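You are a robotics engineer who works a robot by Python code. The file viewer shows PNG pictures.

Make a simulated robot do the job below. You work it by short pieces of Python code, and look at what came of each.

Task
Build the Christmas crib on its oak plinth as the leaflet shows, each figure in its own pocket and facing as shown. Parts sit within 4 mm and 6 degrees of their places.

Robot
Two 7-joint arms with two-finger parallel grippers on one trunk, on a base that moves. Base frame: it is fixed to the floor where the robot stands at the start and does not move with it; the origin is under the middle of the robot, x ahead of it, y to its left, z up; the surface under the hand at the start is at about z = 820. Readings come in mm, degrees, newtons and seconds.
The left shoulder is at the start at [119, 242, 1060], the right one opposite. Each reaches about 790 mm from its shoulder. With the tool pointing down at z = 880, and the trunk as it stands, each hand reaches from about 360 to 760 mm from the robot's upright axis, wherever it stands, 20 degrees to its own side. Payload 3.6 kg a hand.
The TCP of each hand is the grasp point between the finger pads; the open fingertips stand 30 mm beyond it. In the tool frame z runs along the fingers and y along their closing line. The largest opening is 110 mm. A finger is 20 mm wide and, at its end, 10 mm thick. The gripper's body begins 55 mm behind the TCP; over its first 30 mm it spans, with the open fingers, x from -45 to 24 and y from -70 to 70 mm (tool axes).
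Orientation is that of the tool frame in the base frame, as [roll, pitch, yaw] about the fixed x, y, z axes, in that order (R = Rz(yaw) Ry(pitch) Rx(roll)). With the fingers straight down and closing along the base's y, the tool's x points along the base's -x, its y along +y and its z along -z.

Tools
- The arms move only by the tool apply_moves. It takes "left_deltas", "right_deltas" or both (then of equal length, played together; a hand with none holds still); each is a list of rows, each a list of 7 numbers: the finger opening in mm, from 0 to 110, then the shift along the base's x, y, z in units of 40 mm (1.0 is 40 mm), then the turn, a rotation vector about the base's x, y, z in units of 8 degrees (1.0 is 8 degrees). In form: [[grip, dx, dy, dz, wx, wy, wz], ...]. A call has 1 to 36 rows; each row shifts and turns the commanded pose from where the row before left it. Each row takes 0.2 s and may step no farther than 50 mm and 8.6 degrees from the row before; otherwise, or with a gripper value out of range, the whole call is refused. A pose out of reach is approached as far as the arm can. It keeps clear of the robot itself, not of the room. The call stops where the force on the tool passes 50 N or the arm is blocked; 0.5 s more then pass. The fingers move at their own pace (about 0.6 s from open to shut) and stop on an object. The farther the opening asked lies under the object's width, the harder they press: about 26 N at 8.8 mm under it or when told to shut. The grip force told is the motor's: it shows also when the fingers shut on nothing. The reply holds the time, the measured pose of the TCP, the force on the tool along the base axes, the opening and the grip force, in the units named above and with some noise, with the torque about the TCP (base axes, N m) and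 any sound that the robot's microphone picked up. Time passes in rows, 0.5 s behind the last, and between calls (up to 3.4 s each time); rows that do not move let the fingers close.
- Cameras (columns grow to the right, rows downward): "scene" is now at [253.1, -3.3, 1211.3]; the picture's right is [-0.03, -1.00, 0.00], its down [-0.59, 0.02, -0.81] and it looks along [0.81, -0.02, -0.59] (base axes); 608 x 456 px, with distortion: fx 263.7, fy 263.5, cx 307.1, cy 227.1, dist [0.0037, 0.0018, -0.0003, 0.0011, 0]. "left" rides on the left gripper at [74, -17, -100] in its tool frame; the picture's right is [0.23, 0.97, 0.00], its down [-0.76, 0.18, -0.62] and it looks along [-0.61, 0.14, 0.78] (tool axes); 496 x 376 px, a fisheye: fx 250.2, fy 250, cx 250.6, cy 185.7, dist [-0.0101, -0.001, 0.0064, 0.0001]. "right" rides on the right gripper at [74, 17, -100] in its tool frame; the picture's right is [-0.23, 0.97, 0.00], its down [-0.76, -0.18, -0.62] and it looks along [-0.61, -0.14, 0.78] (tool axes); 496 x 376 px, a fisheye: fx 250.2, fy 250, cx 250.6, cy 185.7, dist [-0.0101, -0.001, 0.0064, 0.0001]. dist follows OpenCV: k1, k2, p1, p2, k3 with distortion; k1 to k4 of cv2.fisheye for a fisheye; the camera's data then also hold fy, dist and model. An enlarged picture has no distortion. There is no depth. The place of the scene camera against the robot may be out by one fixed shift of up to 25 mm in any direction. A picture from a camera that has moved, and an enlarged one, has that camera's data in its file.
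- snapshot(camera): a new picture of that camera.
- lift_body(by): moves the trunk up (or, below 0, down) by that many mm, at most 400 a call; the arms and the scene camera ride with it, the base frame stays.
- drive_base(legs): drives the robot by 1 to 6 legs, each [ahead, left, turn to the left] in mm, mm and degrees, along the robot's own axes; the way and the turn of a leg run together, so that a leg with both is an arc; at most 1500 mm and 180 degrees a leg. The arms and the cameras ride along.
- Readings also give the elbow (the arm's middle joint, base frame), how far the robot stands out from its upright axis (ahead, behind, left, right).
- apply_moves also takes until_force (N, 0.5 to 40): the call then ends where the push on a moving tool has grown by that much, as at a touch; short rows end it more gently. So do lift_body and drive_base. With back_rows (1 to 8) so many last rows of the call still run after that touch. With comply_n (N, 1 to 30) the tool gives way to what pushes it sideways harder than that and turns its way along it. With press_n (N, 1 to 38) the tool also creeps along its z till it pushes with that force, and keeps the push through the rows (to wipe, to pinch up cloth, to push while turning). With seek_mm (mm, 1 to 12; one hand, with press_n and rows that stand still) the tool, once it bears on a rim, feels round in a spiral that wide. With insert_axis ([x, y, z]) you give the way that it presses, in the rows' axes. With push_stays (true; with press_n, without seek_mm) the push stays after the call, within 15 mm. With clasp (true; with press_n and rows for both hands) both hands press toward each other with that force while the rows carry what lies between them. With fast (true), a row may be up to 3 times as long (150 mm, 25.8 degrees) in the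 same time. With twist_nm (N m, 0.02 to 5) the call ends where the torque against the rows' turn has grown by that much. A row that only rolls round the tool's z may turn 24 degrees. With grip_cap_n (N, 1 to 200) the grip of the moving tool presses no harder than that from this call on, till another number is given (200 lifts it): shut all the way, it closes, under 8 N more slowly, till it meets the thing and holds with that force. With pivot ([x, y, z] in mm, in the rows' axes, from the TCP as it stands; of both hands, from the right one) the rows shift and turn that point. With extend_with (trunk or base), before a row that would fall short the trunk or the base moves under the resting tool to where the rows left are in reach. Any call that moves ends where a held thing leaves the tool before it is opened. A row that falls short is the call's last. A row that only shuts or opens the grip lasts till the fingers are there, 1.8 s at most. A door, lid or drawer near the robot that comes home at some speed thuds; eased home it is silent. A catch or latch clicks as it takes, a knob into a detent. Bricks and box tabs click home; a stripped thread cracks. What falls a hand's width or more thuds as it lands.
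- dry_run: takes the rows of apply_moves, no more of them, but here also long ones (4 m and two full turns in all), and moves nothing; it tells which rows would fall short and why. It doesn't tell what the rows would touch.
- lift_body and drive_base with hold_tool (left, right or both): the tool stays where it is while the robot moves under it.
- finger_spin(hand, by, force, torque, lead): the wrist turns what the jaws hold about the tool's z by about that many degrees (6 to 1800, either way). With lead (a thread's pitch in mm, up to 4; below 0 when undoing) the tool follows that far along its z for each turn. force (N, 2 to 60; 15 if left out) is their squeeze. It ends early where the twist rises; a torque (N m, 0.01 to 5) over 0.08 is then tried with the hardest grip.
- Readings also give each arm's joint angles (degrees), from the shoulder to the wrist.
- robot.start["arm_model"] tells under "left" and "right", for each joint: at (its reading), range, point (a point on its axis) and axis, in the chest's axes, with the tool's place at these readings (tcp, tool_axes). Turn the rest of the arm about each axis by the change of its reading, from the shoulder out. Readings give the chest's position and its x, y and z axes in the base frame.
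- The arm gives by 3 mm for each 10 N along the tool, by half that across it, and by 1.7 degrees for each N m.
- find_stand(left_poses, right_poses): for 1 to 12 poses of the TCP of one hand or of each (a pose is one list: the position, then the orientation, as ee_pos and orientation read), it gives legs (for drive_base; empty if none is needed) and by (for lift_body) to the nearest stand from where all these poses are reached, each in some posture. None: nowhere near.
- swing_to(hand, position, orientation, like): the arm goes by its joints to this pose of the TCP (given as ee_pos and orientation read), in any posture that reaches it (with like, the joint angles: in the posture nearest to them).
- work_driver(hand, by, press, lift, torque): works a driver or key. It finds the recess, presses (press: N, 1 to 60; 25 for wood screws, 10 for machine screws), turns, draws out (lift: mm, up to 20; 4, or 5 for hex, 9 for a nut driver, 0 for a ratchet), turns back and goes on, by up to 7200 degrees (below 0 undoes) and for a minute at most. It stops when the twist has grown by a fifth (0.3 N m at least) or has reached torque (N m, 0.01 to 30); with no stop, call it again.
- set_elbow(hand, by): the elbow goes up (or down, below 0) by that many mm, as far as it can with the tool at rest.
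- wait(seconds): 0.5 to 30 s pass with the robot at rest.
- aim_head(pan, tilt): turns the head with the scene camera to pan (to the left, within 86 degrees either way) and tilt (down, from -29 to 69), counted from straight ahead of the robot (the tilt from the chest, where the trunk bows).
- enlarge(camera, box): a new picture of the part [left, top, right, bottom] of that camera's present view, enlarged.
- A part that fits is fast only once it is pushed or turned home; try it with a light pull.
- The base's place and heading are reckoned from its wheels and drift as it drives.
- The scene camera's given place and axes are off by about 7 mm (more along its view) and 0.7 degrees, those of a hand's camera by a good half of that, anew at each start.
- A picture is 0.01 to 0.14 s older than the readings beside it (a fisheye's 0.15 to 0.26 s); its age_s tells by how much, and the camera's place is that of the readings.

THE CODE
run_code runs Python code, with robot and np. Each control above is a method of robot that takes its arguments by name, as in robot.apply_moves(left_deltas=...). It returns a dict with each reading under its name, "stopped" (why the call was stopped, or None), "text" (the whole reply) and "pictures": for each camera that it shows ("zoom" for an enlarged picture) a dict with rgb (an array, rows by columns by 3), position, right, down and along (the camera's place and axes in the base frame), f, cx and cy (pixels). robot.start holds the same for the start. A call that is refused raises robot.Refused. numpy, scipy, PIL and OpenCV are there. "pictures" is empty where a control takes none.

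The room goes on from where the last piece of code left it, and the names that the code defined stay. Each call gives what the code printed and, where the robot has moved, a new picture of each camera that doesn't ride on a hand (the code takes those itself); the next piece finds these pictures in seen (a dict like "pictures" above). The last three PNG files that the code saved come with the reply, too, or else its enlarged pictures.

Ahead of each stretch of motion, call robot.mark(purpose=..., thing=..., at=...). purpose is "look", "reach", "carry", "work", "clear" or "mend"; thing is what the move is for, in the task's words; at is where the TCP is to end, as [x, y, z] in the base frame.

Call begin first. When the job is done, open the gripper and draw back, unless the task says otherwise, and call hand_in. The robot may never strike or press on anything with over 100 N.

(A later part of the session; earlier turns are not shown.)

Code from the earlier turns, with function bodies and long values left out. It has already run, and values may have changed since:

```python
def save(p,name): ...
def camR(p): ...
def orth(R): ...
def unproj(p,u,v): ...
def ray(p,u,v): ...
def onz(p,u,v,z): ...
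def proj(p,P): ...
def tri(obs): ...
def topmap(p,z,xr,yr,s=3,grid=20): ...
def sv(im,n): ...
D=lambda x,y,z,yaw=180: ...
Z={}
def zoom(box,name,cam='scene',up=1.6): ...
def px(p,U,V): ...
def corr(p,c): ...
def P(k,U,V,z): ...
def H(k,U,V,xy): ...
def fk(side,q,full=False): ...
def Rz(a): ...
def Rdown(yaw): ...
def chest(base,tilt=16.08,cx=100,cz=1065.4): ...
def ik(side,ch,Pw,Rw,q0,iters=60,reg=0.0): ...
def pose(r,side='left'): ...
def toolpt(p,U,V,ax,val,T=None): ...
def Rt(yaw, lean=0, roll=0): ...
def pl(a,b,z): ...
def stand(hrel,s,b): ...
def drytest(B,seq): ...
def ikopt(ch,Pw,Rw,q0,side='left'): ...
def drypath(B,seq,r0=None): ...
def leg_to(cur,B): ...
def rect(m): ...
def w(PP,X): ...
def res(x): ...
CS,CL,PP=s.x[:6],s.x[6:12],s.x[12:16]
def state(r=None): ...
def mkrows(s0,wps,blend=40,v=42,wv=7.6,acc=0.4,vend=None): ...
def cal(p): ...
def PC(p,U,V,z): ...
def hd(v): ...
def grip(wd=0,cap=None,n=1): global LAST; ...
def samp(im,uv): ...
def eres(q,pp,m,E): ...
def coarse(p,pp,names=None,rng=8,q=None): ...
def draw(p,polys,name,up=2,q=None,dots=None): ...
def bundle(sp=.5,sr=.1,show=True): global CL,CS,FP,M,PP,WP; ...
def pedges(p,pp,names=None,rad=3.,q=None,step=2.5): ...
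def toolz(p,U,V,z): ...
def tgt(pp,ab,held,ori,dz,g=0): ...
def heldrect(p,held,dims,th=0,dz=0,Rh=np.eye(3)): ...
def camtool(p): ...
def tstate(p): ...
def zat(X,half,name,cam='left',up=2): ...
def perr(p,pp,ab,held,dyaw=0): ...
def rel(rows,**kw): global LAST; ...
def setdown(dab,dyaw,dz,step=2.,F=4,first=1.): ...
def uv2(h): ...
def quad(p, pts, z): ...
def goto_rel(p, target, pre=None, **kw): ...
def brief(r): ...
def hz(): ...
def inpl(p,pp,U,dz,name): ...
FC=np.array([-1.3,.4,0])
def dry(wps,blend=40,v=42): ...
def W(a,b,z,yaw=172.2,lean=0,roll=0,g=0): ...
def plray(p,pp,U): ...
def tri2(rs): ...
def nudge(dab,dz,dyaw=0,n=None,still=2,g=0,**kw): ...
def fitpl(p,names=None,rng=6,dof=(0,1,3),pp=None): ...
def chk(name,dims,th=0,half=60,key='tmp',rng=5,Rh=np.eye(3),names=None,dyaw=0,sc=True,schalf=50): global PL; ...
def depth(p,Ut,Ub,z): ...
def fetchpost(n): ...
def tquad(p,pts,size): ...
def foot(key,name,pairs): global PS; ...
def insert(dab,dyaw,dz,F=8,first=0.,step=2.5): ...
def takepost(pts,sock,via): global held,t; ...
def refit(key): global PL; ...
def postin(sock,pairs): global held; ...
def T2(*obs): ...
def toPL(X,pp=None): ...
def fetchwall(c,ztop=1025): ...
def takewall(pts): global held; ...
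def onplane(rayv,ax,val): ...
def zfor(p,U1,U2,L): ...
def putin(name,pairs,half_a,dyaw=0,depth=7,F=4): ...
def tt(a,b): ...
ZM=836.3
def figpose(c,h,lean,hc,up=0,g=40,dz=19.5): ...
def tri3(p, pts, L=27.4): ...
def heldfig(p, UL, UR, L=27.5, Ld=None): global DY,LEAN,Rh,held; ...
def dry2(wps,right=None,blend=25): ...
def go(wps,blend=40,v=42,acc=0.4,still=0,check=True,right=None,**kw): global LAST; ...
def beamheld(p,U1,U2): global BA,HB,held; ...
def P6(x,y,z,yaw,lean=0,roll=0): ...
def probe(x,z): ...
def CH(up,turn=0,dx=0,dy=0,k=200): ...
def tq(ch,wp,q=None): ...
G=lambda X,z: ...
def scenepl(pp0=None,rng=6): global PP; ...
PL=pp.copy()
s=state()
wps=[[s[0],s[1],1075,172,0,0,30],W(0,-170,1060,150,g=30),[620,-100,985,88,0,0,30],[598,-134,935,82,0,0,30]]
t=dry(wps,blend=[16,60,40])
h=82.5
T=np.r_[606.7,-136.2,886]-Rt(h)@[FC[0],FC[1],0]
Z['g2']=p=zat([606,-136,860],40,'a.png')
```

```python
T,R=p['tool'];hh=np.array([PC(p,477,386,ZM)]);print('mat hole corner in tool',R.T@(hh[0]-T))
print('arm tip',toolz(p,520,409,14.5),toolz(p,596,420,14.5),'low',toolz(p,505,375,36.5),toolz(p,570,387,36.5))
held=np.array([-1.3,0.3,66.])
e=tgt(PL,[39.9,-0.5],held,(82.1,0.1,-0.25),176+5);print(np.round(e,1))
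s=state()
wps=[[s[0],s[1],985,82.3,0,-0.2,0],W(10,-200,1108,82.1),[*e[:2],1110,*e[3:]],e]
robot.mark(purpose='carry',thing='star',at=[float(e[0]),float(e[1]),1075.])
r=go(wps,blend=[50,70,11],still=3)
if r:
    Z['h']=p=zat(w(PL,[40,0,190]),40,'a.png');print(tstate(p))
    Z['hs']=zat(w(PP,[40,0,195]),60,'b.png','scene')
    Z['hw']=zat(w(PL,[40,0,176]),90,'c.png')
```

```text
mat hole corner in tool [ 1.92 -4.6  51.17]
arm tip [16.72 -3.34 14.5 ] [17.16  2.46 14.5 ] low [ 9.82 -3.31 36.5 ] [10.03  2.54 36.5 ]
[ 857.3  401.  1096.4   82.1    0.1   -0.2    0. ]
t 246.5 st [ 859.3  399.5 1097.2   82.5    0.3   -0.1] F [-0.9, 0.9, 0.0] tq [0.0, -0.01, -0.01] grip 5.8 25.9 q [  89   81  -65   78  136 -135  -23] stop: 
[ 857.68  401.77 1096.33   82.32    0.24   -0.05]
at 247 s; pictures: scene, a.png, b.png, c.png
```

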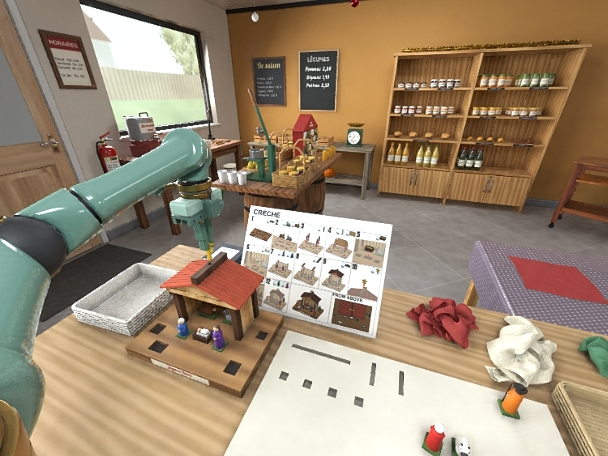

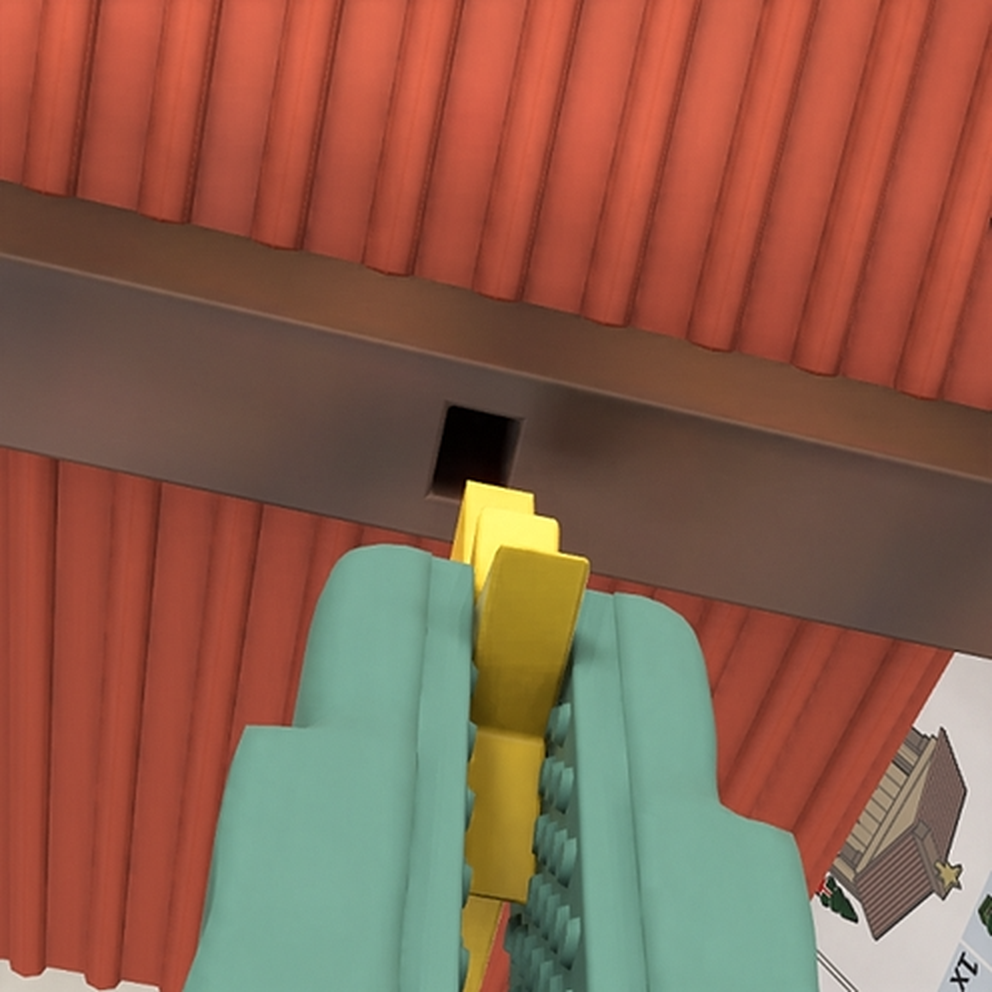

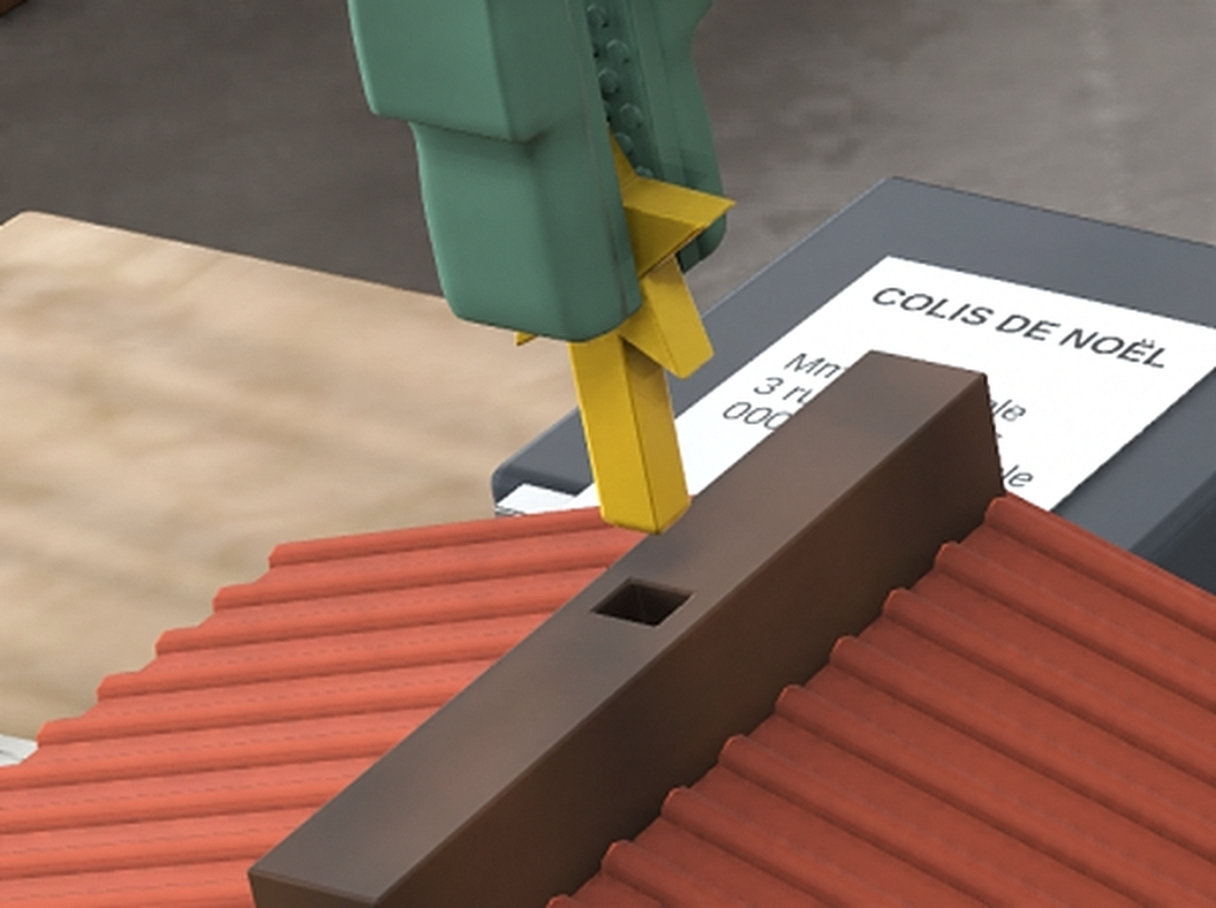

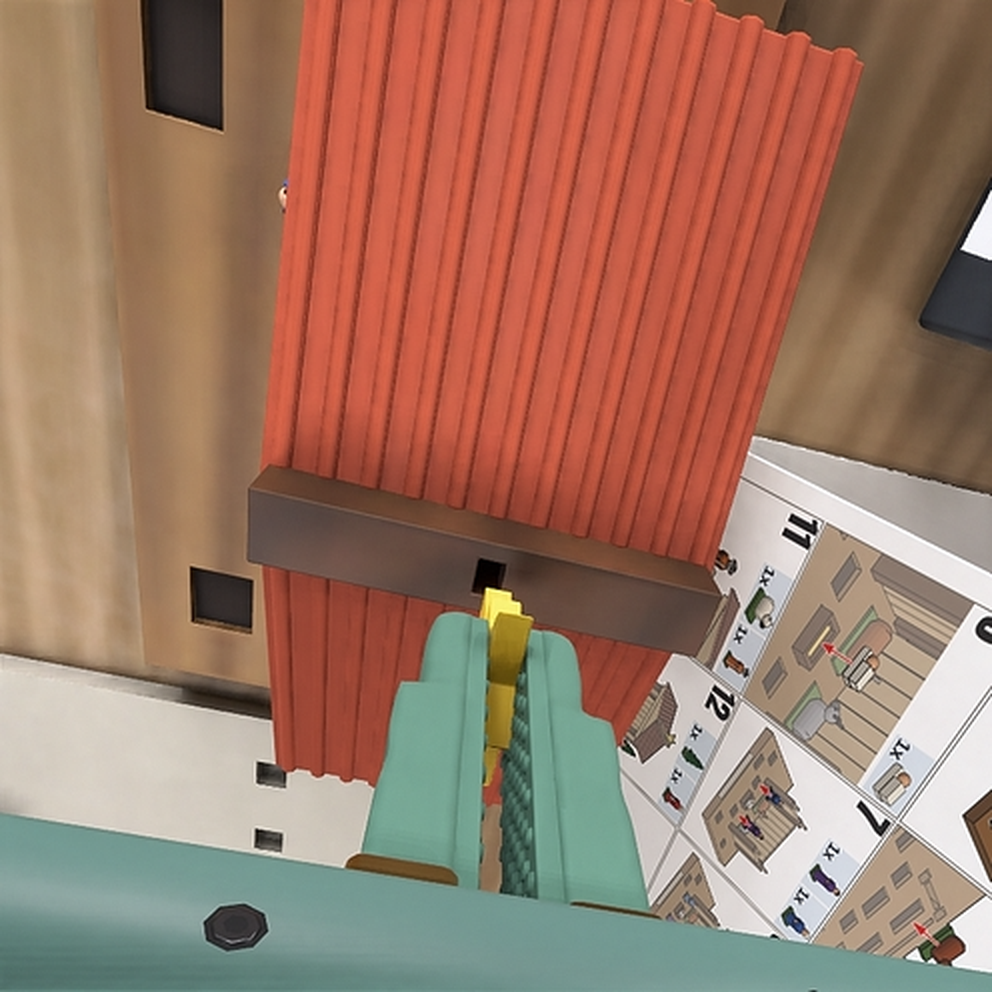

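```python
PS=scenepl();ps=Z['hs'];ph=Z['h']
def t2(Uh,Us,ph=None,ps=None,pp=None):
    X,e=tri2([plray(ph or Z['h'],PL if pp is None else pp,Uh),plray(ps or Z['hs'],PS,Us)]);print(X,round(e,2));return X
H0=t2((445,401),(591,611));H1=t2((523,418),(632,578));H2=t2((426,499),(656,627))
zr=np.mean([H0[2],H1[2],H2[2]]);S0=t2((467,480),(603,520))
hh=np.array([onplane(plray(ph,PL,U),2,zr) for U in ((445,401),(523,418),(426,499))]);hs_=np.array([onplane(plray(ps,PS,U),2,zr) for U in ((591,611),(632,578),(656,627),(695,594))])
print('hole hand',hh,'scene',hs_)
for zs in (S0[2]-1,S0[2],S0[2]+1):
    sh_=np.array([onplane(plray(ph,PL,U),2,zs) for U in ((467,480),(533,492))]);ss=np.array([onplane(plray(ps,PS,U),2,zs) for U in ((603,520),(657,533),(691,504))])
    wb=np.linalg.norm(ss[0]-ss[1]);ch_=sh_.mean(0)-[0,wb/2,0];cs_=(ss[0]+ss[2])/2
    print(round(zs-zr,1),'wid',wb.round(2),np.linalg.norm(sh_[0]-sh_[1]).round(2),'off hand',ch_-(hh[1]+hh[2])/2,'off scene',cs_-hs_.mean(0))
print('ridge dir',hd(onplane(plray(Z['hw'],PL,(712,594)),2,zr)-onplane(plray(Z['hw'],PL,(249,488)),2,zr)),'tool yaw',tstate(ph)[3]-90-PL[3])
```

```text
scene wide [812.39 402.73 849.6   -7.92] 236 0.2
[ 34.74   4.33 175.3 ] 1.58
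[ 42.11   4.29 175.1 ] 1.67
[ 34.77  -5.09 175.29] 1.38
[ 37.46   2.31 186.9 ] 1.53
hole hand [[ 33.49   5.37 175.23]
 [ 40.76   5.46 175.23]
 [ 33.69  -4.17 175.23]] scene [[ 36.5    3.92 175.23]
 [ 43.8    3.71 175.23]
 [ 36.35  -5.39 175.23]
 [ 43.53  -5.47 175.23]]
10.7 wid 7.73 5.89 off hand [ 2.03 -1.44 10.67] off scene [ 3.43  0.02 10.67]
11.7 wid 7.7 5.86 off hand [ 1.94 -1.02 11.67] off scene [ 2.25 -1.08 11.67]
12.7 wid 7.68 5.82 off hand [ 1.85 -0.59 12.67] off scene [ 1.07 -2.18 12.67]
ridge dir 0.30599946927117433 tool yaw 0.18719883501859247
at 247 s; pictures: 986_zoom.png
```

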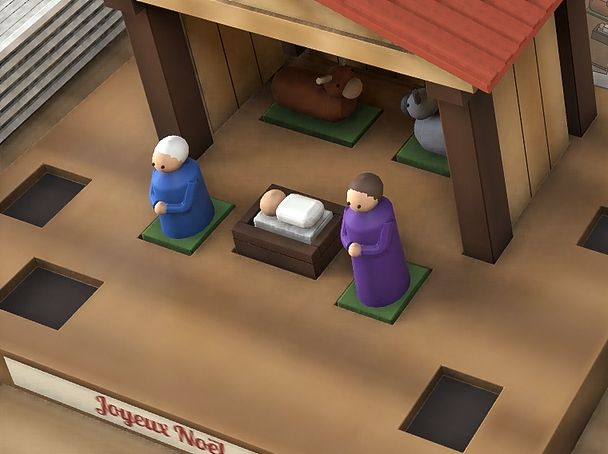

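```python
r=nudge([-2.0,1.0],-8.5,still=3)
Z['h']=ph=zat(w(PL,[38,0,182]),40,'a.png');print(tstate(ph))
Z['hs']=ps=zat(w(PP,[40,0,185]),60,'b.png','scene')
```

```text
t 247.6 st [ 857.   401.2 1088.9   82.4    0.3   -0.2] F [0.6, 0.0, 0.8] tq [0.02, 0.05, 0.0] grip 5.8 26.5 q [  88   82  -65   78  134 -133  -24] stop: 
[ 856.7   403.34 1088.85   82.28    0.25   -0.08]
at 248 s; pictures: scene, a.png, b.png
```

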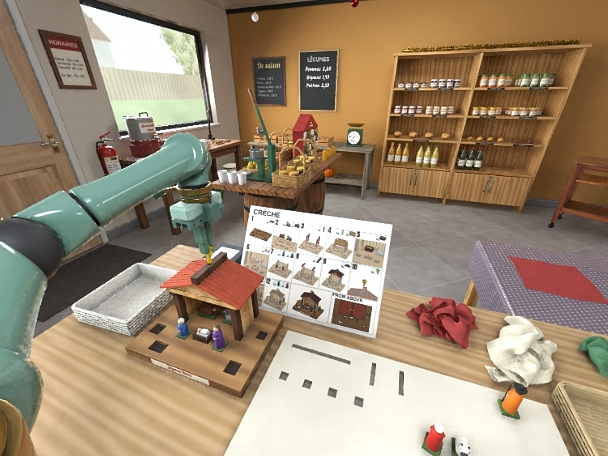

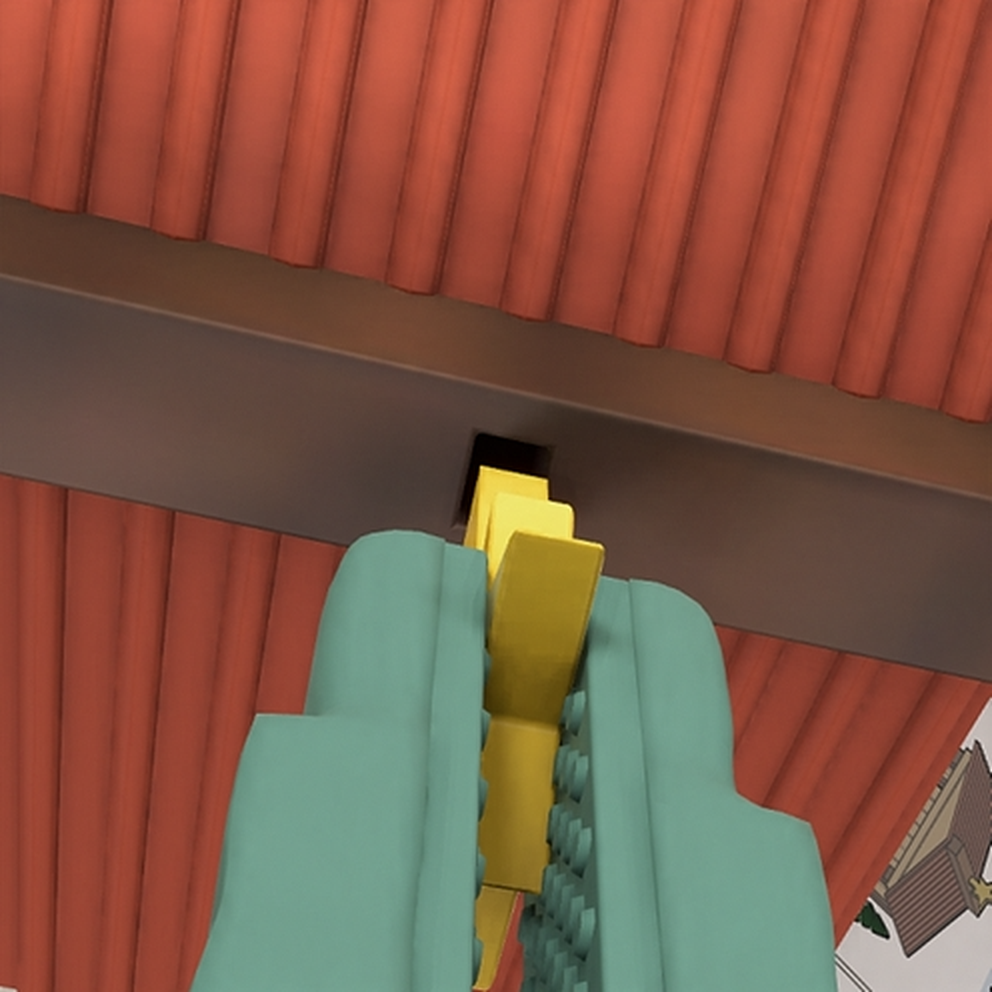

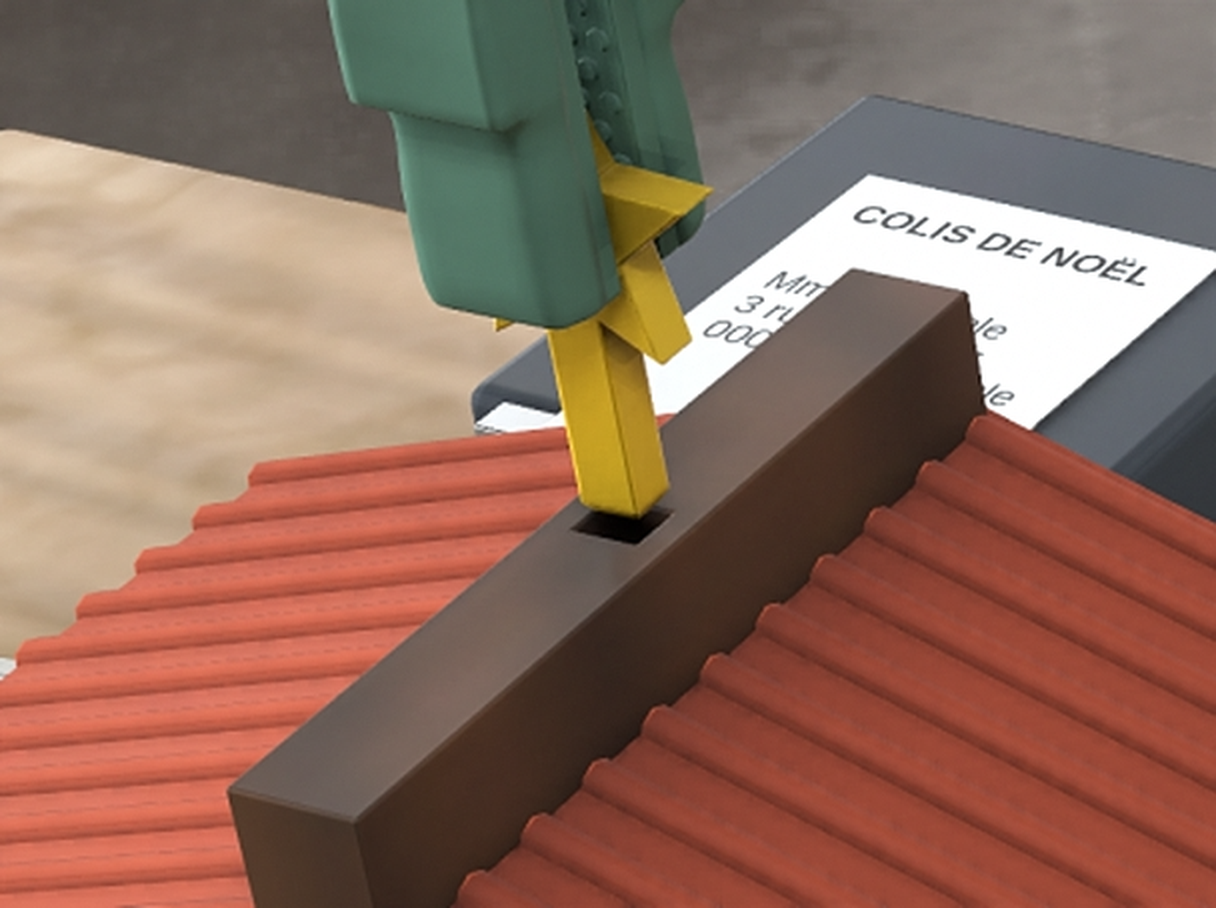

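```python
hh=np.array([onplane(plray(ph,PL,U),2,zr) for U in ((474,428),(554,446),(453,527))]);hs_=np.array([onplane(plray(ps,PS,U),2,zr) for U in ((569,529),(635,545),(674,511))])
best=None
for dz in np.arange(1,6,.25):
    zs=zr+dz
    sh_=np.array([onplane(plray(ph,PL,U),2,zs) for U in ((480,465),(547,478))]);ss=np.array([onplane(plray(ps,PS,U),2,zs) for U in ((582,505),(636,519),(669,489))])
    o1=sh_.mean(0)-[0,7.7/2,0]-(hh[1]+hh[2])/2;o2=(ss[0]+ss[2])/2-(hs_[0]+hs_[2])/2;d=np.linalg.norm(o1-o2)
    if best is None or d<best[0]: best=(d,dz,o1,o2)
print(best);o=(best[2]+best[3])/2
if np.abs(o[:2]).max()<1.5:
    r=insert(-o[:2],0,best[1]+23,F=6,first=0.,step=2.5)
    Z['h']=ph=zat(w(PL,[38,0,182]),40,'a.png');print(tstate(ph))
    Z['hs']=ps=zat(w(PP,[40,0,185]),60,'b.png','scene')
```

```text
(np.float64(0.05802772080455795), np.float64(3.25), array([ 0.33, -0.89,  3.25]), array([ 0.38, -0.91,  3.25]))
t 250.3 st [ 855.3  402.9 1073.4   82.5    0.2   -0.1] F [1.7, 0.0, 1.4] tq [-0.03, -0.04, 0.01] grip 5.8 25.6 q [  85   83  -65   79  132 -128  -28] stop: stopped in row 11 (left hand): the force on the tool changed by as much as was asked; the commanded pose now l
sank 15.8
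[ 854.47  404.64 1072.73   82.32    0.3    -0.16]
at 250 s; pictures: scene, a.png, b.png
```

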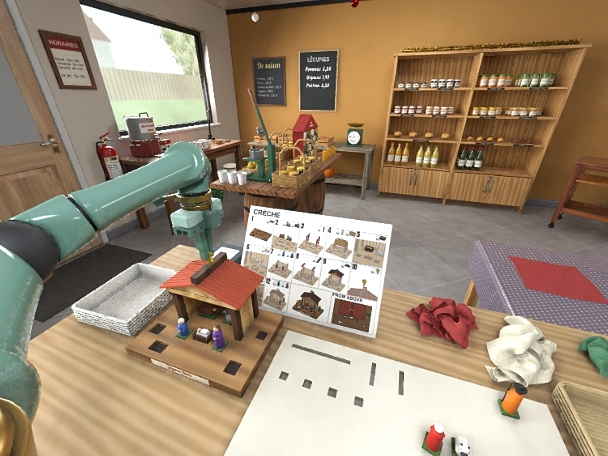

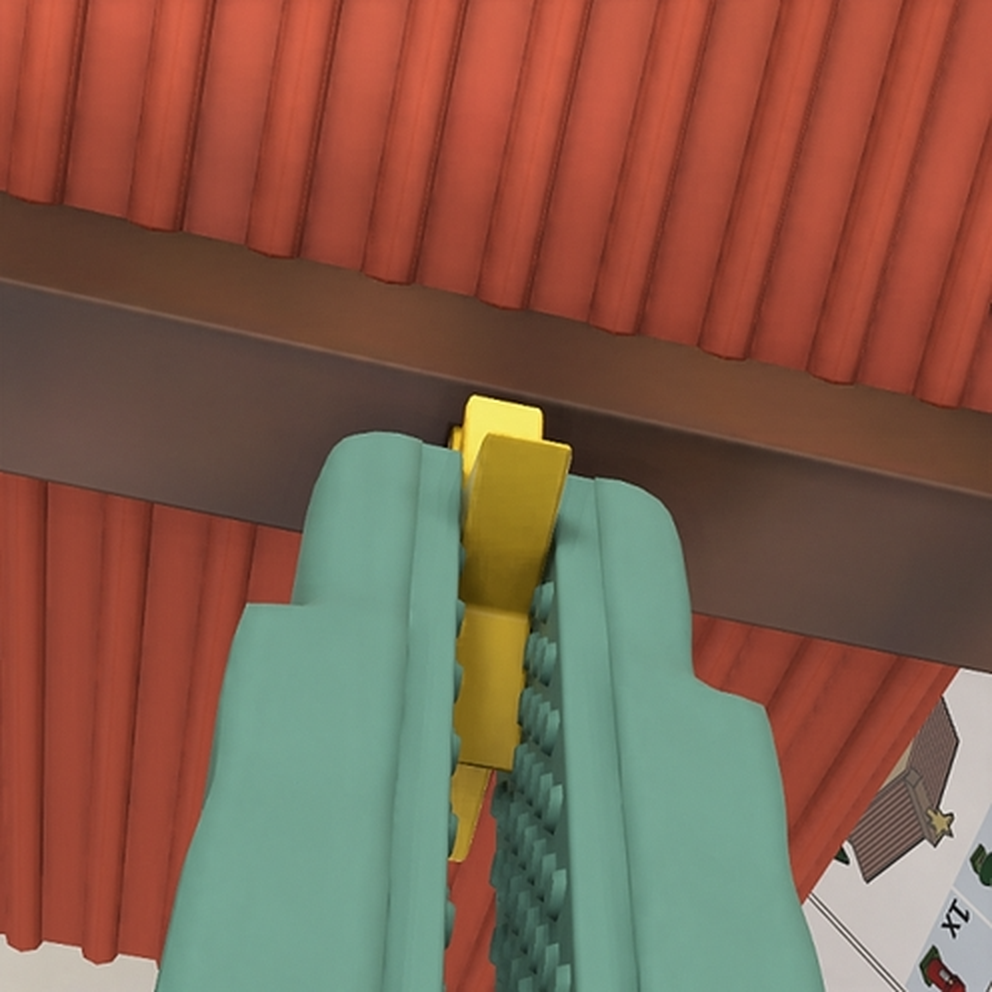

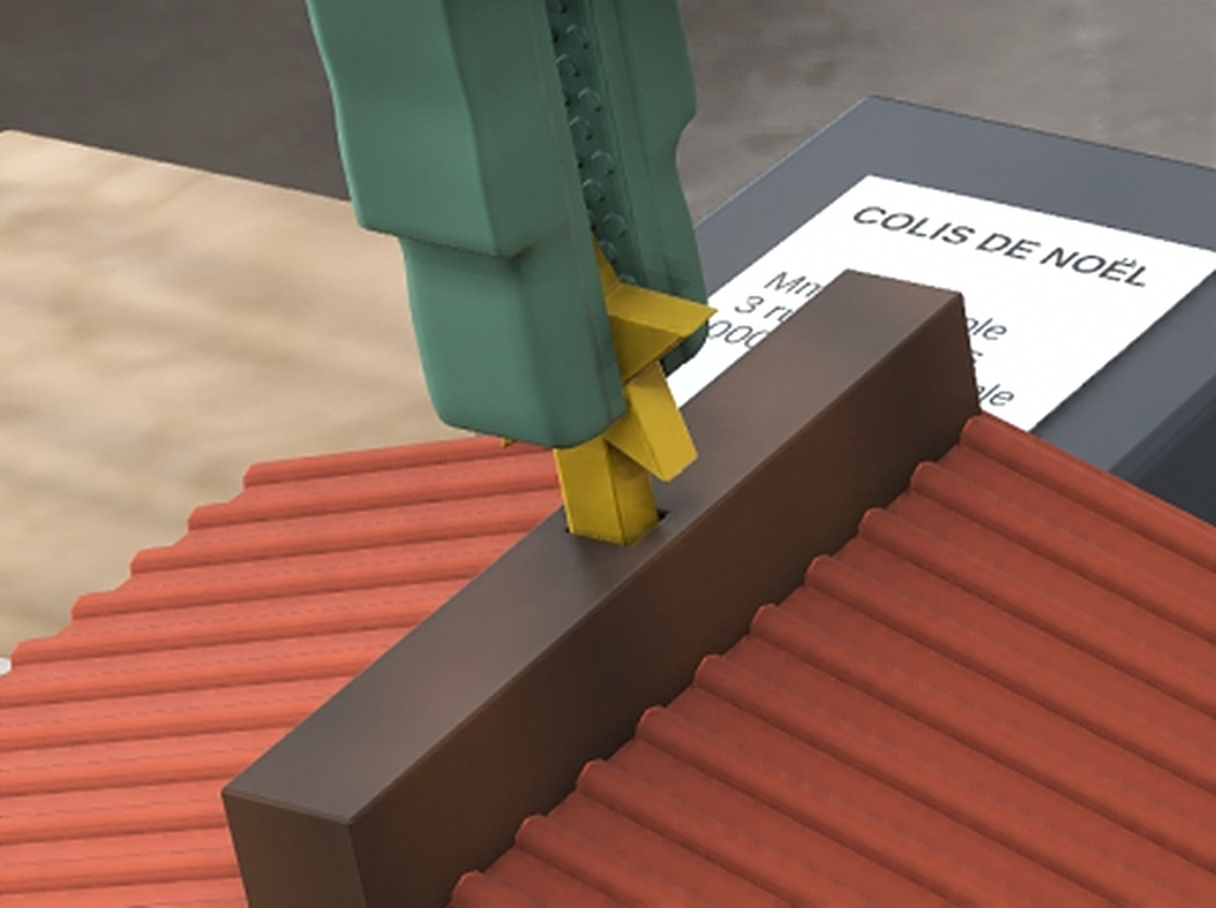

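```python
zb=ZM+6.2
A=Z['shpA'];B=Z['redA']
rq=np.array([PC(A,*u,zb) for u in ((454,119),(312,331),(622,251))]);print('red base',rq,np.linalg.norm(rq[0]-rq[1]),np.linalg.norm(rq[0]-rq[2]),(rq[1]+rq[2])/2,hd(rq[2]-rq[0]),hd(rq[0]-rq[1])-90)
sq=np.array([PC(A,*u,zb) for u in ((277,480),(202,630),(508,569))]);print('sheep base',sq,np.linalg.norm(sq[0]-sq[1]),np.linalg.norm(sq[0]-sq[2]),(sq[1]+sq[2])/2,hd(sq[2]-sq[0]),hd(sq[0]-sq[1])-90)
rq2=np.array([PC(B,*u,zb) for u in ((611,441),(791,519),(787,639))]);print('red base B',rq2,(rq2[0]+rq2[2])/2)
sq2=np.array([PC(B,*u,zb) for u in ((331,389),(493,435))]);print('sheep base B',sq2)
print('red head',T2(('shpA',612,418),('redA',437,670)),'red r shoulder',T2(('shpA',512,480),('redA',430,598)),'red l elbow',T2(('shpA',648,283),('redA',648,662)))
print('sheep head',T2(('shpA',345,666),('redA',282,520)),'ear',T2(('shpA',386,658),('redA',289,556)),T2(('shpA',346,727),('redA',205,536)))
Z['figS']=zat([668,-125,865],60,'a.png','scene')
Z['shepS']=zat([757,-261,870],60,'b.png','scene')
```

```text
red base [[ 657.11  -84.4   842.5 ]
 [ 646.11 -109.61  842.5 ]
 [ 682.86  -96.77  842.5 ]] 27.500326608365125 28.56634941308866 [ 664.49 -103.19  842.5 ] -25.64396001367786 -23.575247948214837
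sheep base [[ 646.16 -129.41  842.5 ]
 [ 640.27 -152.73  842.5 ]
 [ 682.73 -139.34  842.5 ]] 24.056261803367047 37.8931645043782 [ 661.5  -146.04  842.5 ] -15.190348506259625 -14.16942111628606
red base B [[ 647.32 -113.13  842.5 ]
 [ 659.46  -87.29  842.5 ]
 [ 685.22  -99.95  842.5 ]] [ 666.27 -106.54  842.5 ]
sheep base B [[ 642.21 -157.52  842.5 ]
 [ 648.05 -133.91  842.5 ]]
red head (array([ 662.49, -101.21,  899.68]), [0.9, 0.9]) red r shoulder (array([ 659.44, -112.41,  885.8 ]), [0.5, 0.5]) red l elbow (array([672.06, -93.61, 876.66]), [0.8, 0.8])
sheep head (array([ 652.42, -141.37,  874.33]), [0.5, 0.5]) ear (array([ 655.57, -137.24,  879.8 ]), [0.8, 0.8]) (array([ 652.75, -146.52,  880.91]), [0.8, 0.8])
at 250 s; pictures: a.png, b.png
```

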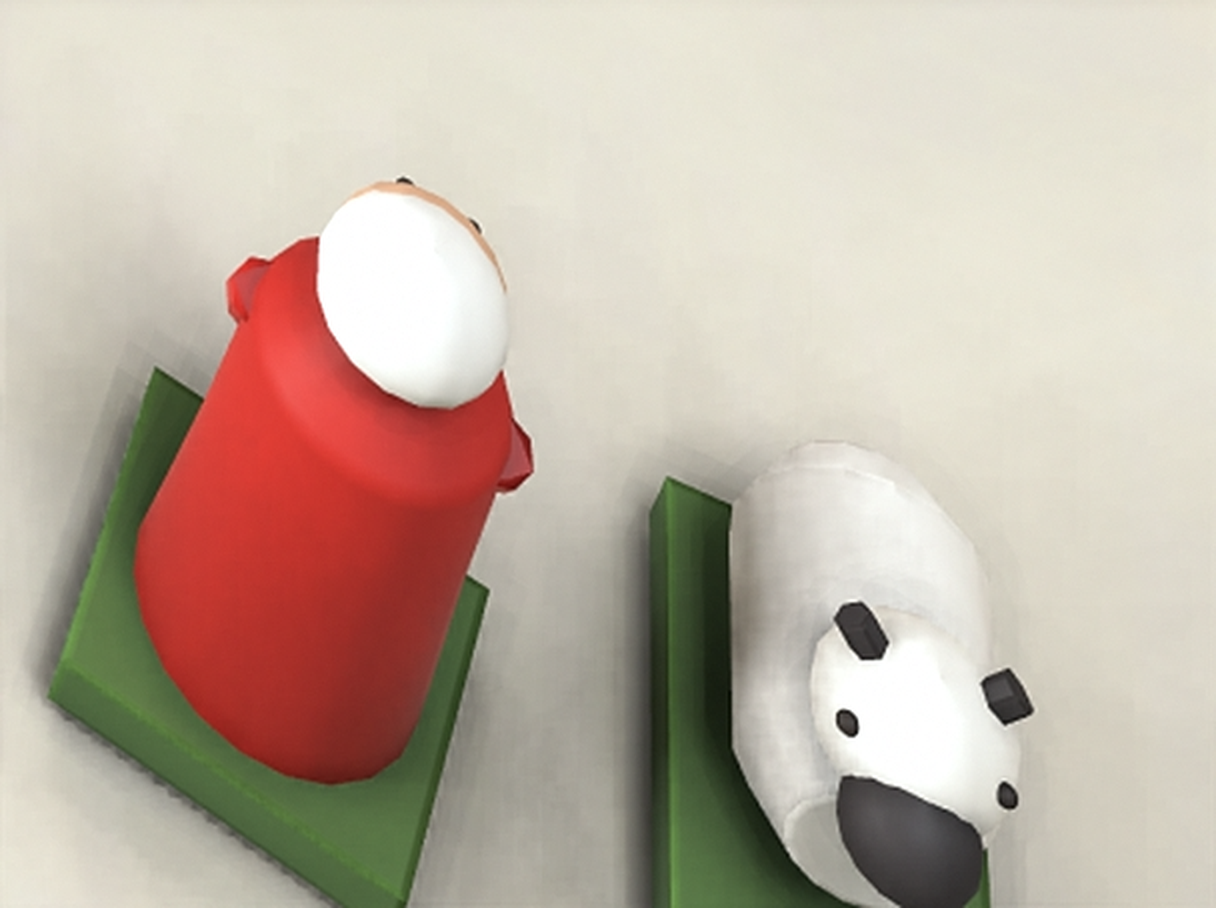

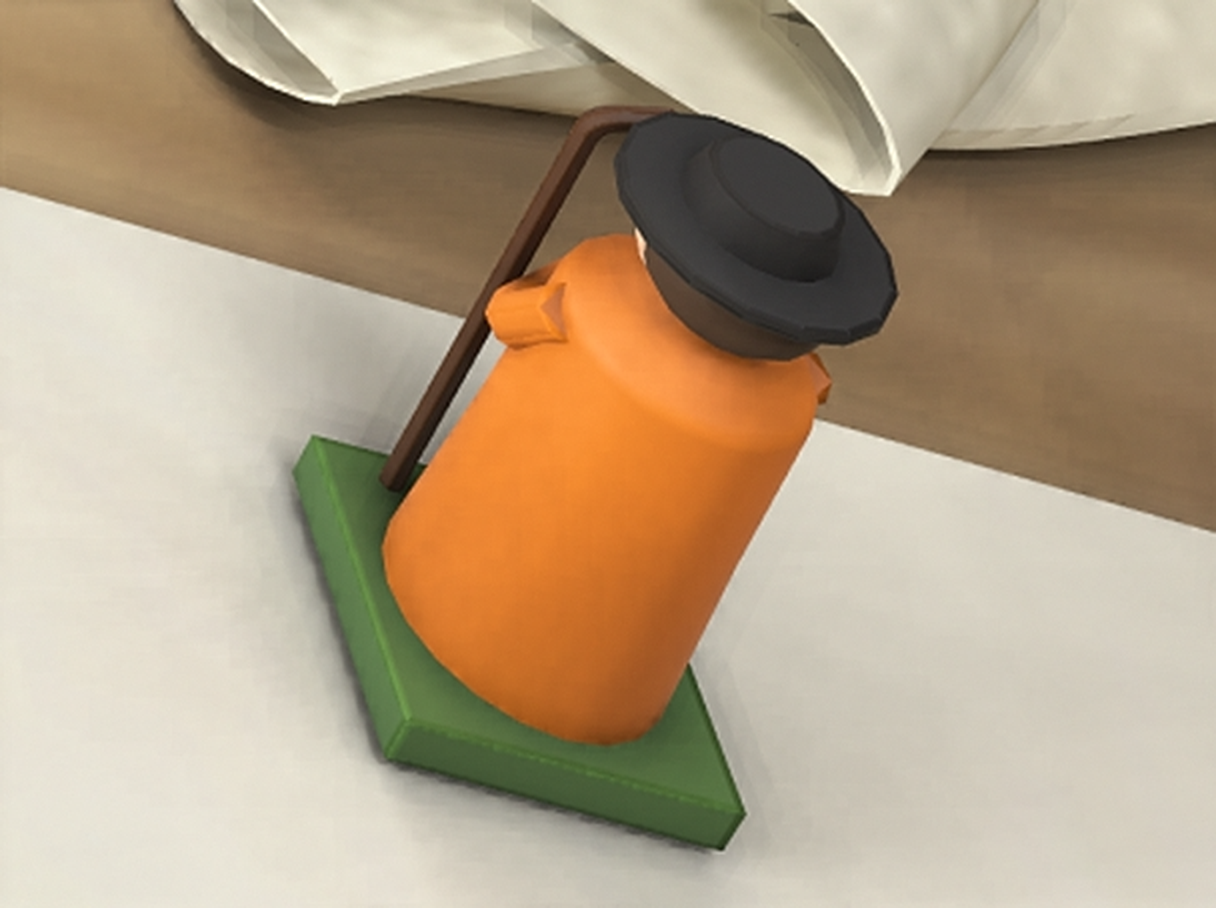

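```python
s=state();h=-15;ln=14
cS=np.array([661.5,-146])+uv2(h)*4
g0=figpose(cS,h,ln,22,0,28);print(np.round(g0,1))
ax=-Rt(h,ln)[:,2];hov=[*(np.array(g0[:3])+ax*50),h,ln,0,28];pre=[*(np.array(g0[:3])+ax*100),h+5,ln,0,28]
wps=[[s[0],s[1],1116,82,0,0,22],W(10,-140,1100,60,g=24),pre,hov]
t=dry(wps+[g0],blend=[18,60,40,0]);print(t)
if 'every' in t:
    robot.mark(purpose='clear',thing='star',at=[float(s[0]),float(s[1]),1116.])
    grip(22)
    robot.mark(purpose='reach',thing='sheep',at=[float(x) for x in g0[:3]])
    r=go(wps,blend=[18,60,40],still=2)
    Z['g']=p=zat([662,-140,860],48,'a.png');print(tstate(p))
```

```text
[ 671.2 -148.2  876.9  -15.    14.     0.    28. ]
every row is in reach
t 250.9 st [ 855.7  403.  1072.9   82.5    0.2   -0.1] F [0.0, -1.1, -0.5] tq [-0.01, 0.01, 0.0] grip 21.8 0.1 q [  85   83  -65   79  132 -128  -28] stop: 
t 255.2 st [ 682.1 -152.1  925.8  -15.3   14.     0.1] F [0.5, 0.7, 0.3] tq [0.0, 0.01, -0.01] grip 27.6 0.0 q [  73    3  -62   57  115 -131  -70] stop: 
[ 682.11 -151.45  924.92  -15.33   14.01    0.27]
at 255 s; pictures: scene, a.png
```

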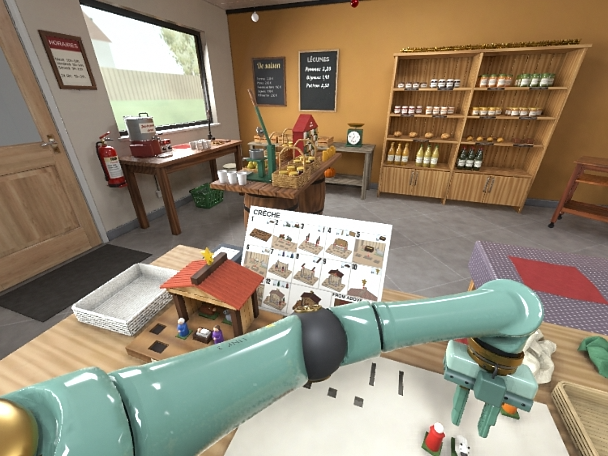

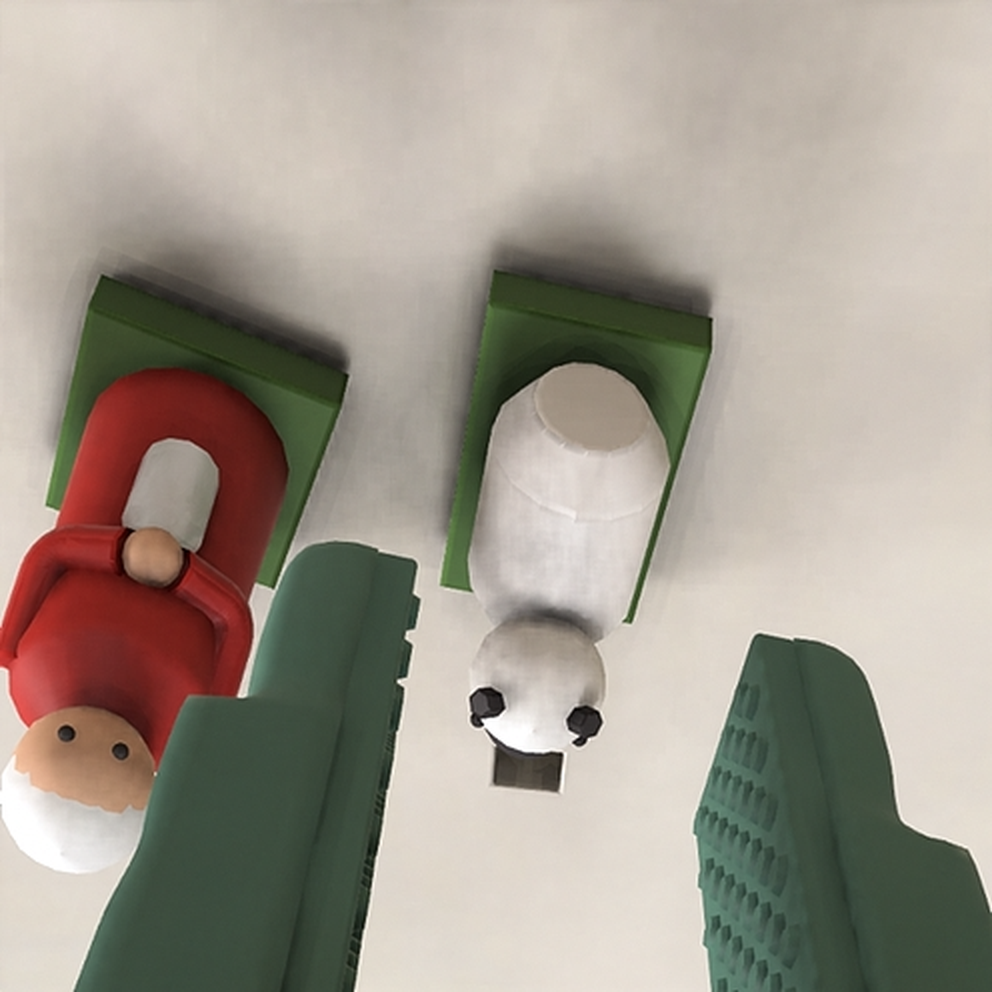

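```python
c,h=quad(p,[(489,303),(710,348),(633,623),(441,585)],zb)
cr,hr=tri3(p,[(92,309),(338,408),(46,504)])
print('red 4th',PC(p,275,588,zb))
def loc(X): return np.r_[Rz(h).T[:2,:2]@(np.array(X)[:2]-c[:2]),X[2]-ZM]
for z in (855,858,861): print(z,'rear face',loc(PC(p,590,407,z)),'sides',loc(PC(p,487,455,z)),loc(PC(p,670,465,z)),loc(PC(p,468,555,z)),loc(PC(p,636,592,z)))
print('red elbow',loc(PC(p,251,618,876)),'shoulder',loc(PC(p,238,692,885)),'red centre',loc(cr))
Z['gs']=zat([668,-135,880],60,'a.png','scene')
zat(w(PP,[40,0,190]),60,'b.png','scene');0
```

```text
centre [ 658.81 -144.92  842.5 ] yaw -13.92 (np.float64(-14.1), np.float64(-13.6)) len 37.87 wid 23.93
z by size 843.2 centre [ 662.04 -101.57  843.34] yaw -27.1 -26.1
red 4th [ 642.9  -107.93  842.5 ]
855 rear face [17.29 -0.01 18.7 ] sides [ 9.24  9.42 18.7 ] [12.56 -9.52 18.7 ] [-3.92  9.57 18.7 ] [-4.4  -9.66 18.7 ]
858 rear face [19.23  0.2  21.7 ] sides [11.33  9.44 21.7 ] [14.59 -9.13 21.7 ] [-1.57  9.59 21.7 ] [-2.04 -9.26 21.7 ]
861 rear face [21.16  0.4  24.7 ] sides [13.42  9.47 24.7 ] [16.61 -8.74 24.7 ] [ 0.77  9.62 24.7 ] [ 0.31 -8.86 24.7 ]
red elbow [-0.39 29.99 39.7 ] shoulder [-2.12 29.58 48.7 ] red centre [-7.29 42.85  7.04]
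at 255 s; pictures: a.png, b.png
```

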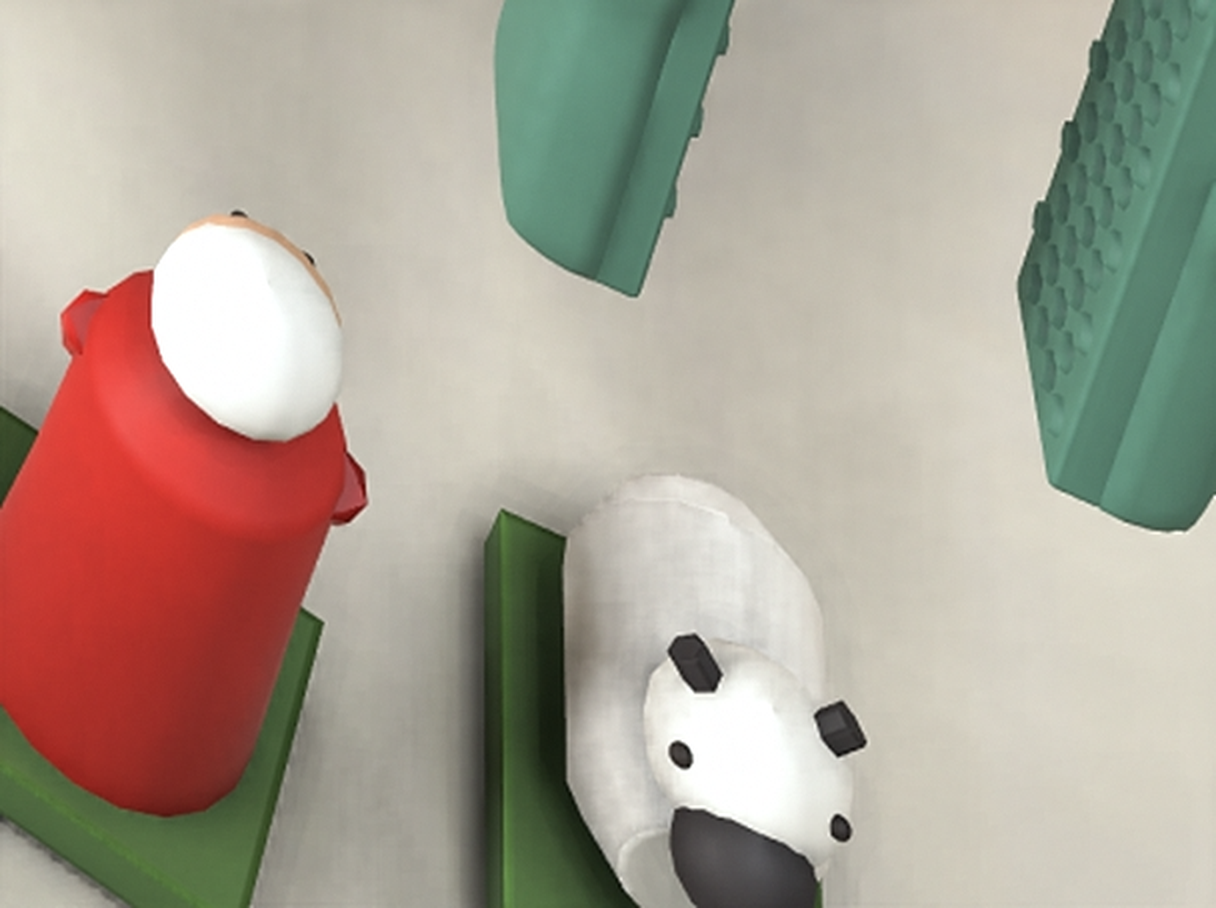

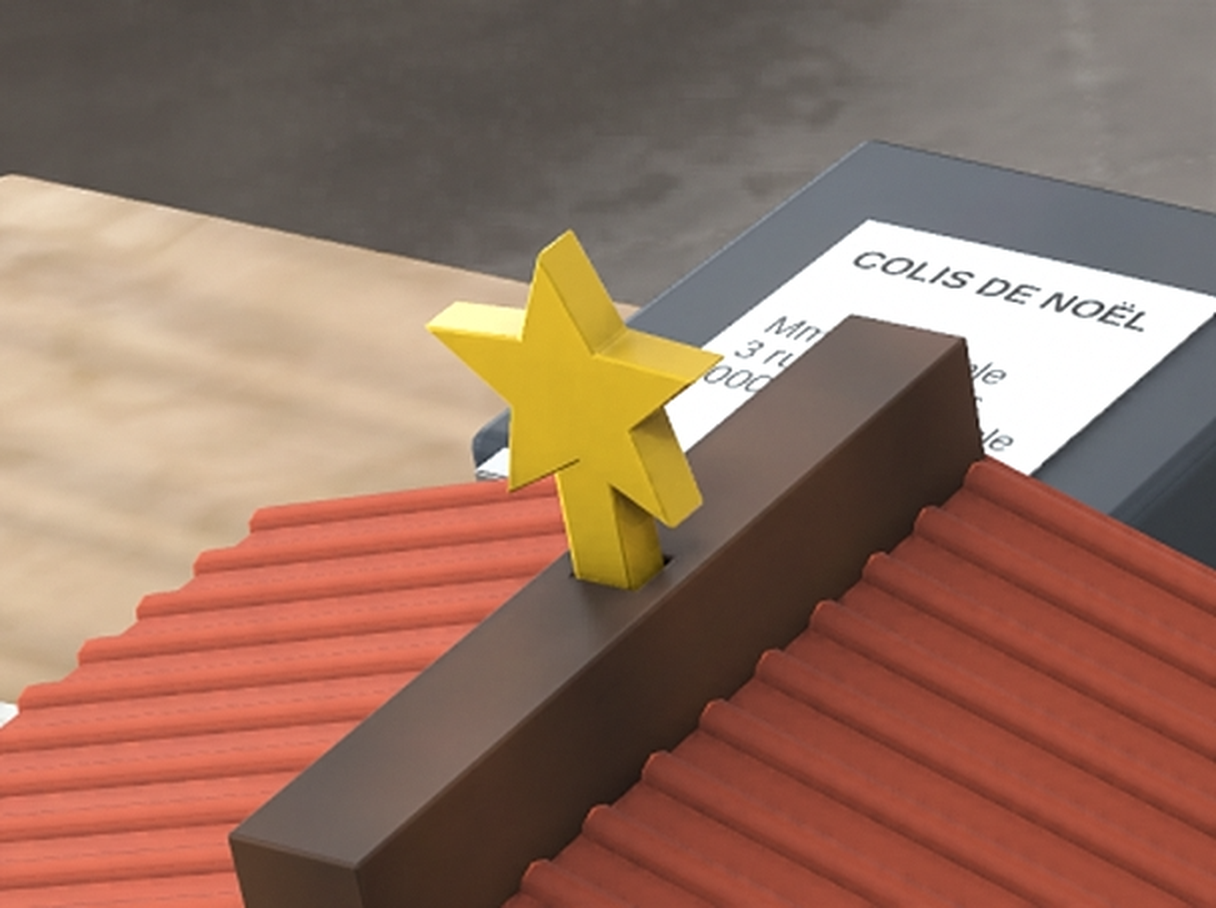

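```python
cS=c[:2]+uv2(h)*5.5+uv2(h+90)*(-0.7);g0=figpose(cS,h,14,20.5,0,24.5)
pre=[*(np.array(g0[:3])-Rt(h,14)[:,2]*32),h,14,0,24.5]
r=goto_rel(p,g0,pre=pre,v=14,blend=8,still=2)
Z['g1']=p1=zat([660,-142,860],48,'a.png');print(tstate(p1),np.round(g0,1))
Z['gs']=zat([668,-135,870],60,'b.png','scene')
```

```text
t 257.0 st [ 670.2 -149.   874.9  -13.8   13.8   -0.4] F [0.1, 0.1, -0.6] tq [-0.02, -0.01, 0.01] grip 24.8 0.0 q [  67    3  -62   58  106 -124  -74] stop: 
[ 670.96 -147.62  874.87  -13.92   13.82   -0.32] [ 669.9 -148.   875.4  -13.9   14.     0.    24.5]
at 257 s; pictures: scene, a.png, b.png
```

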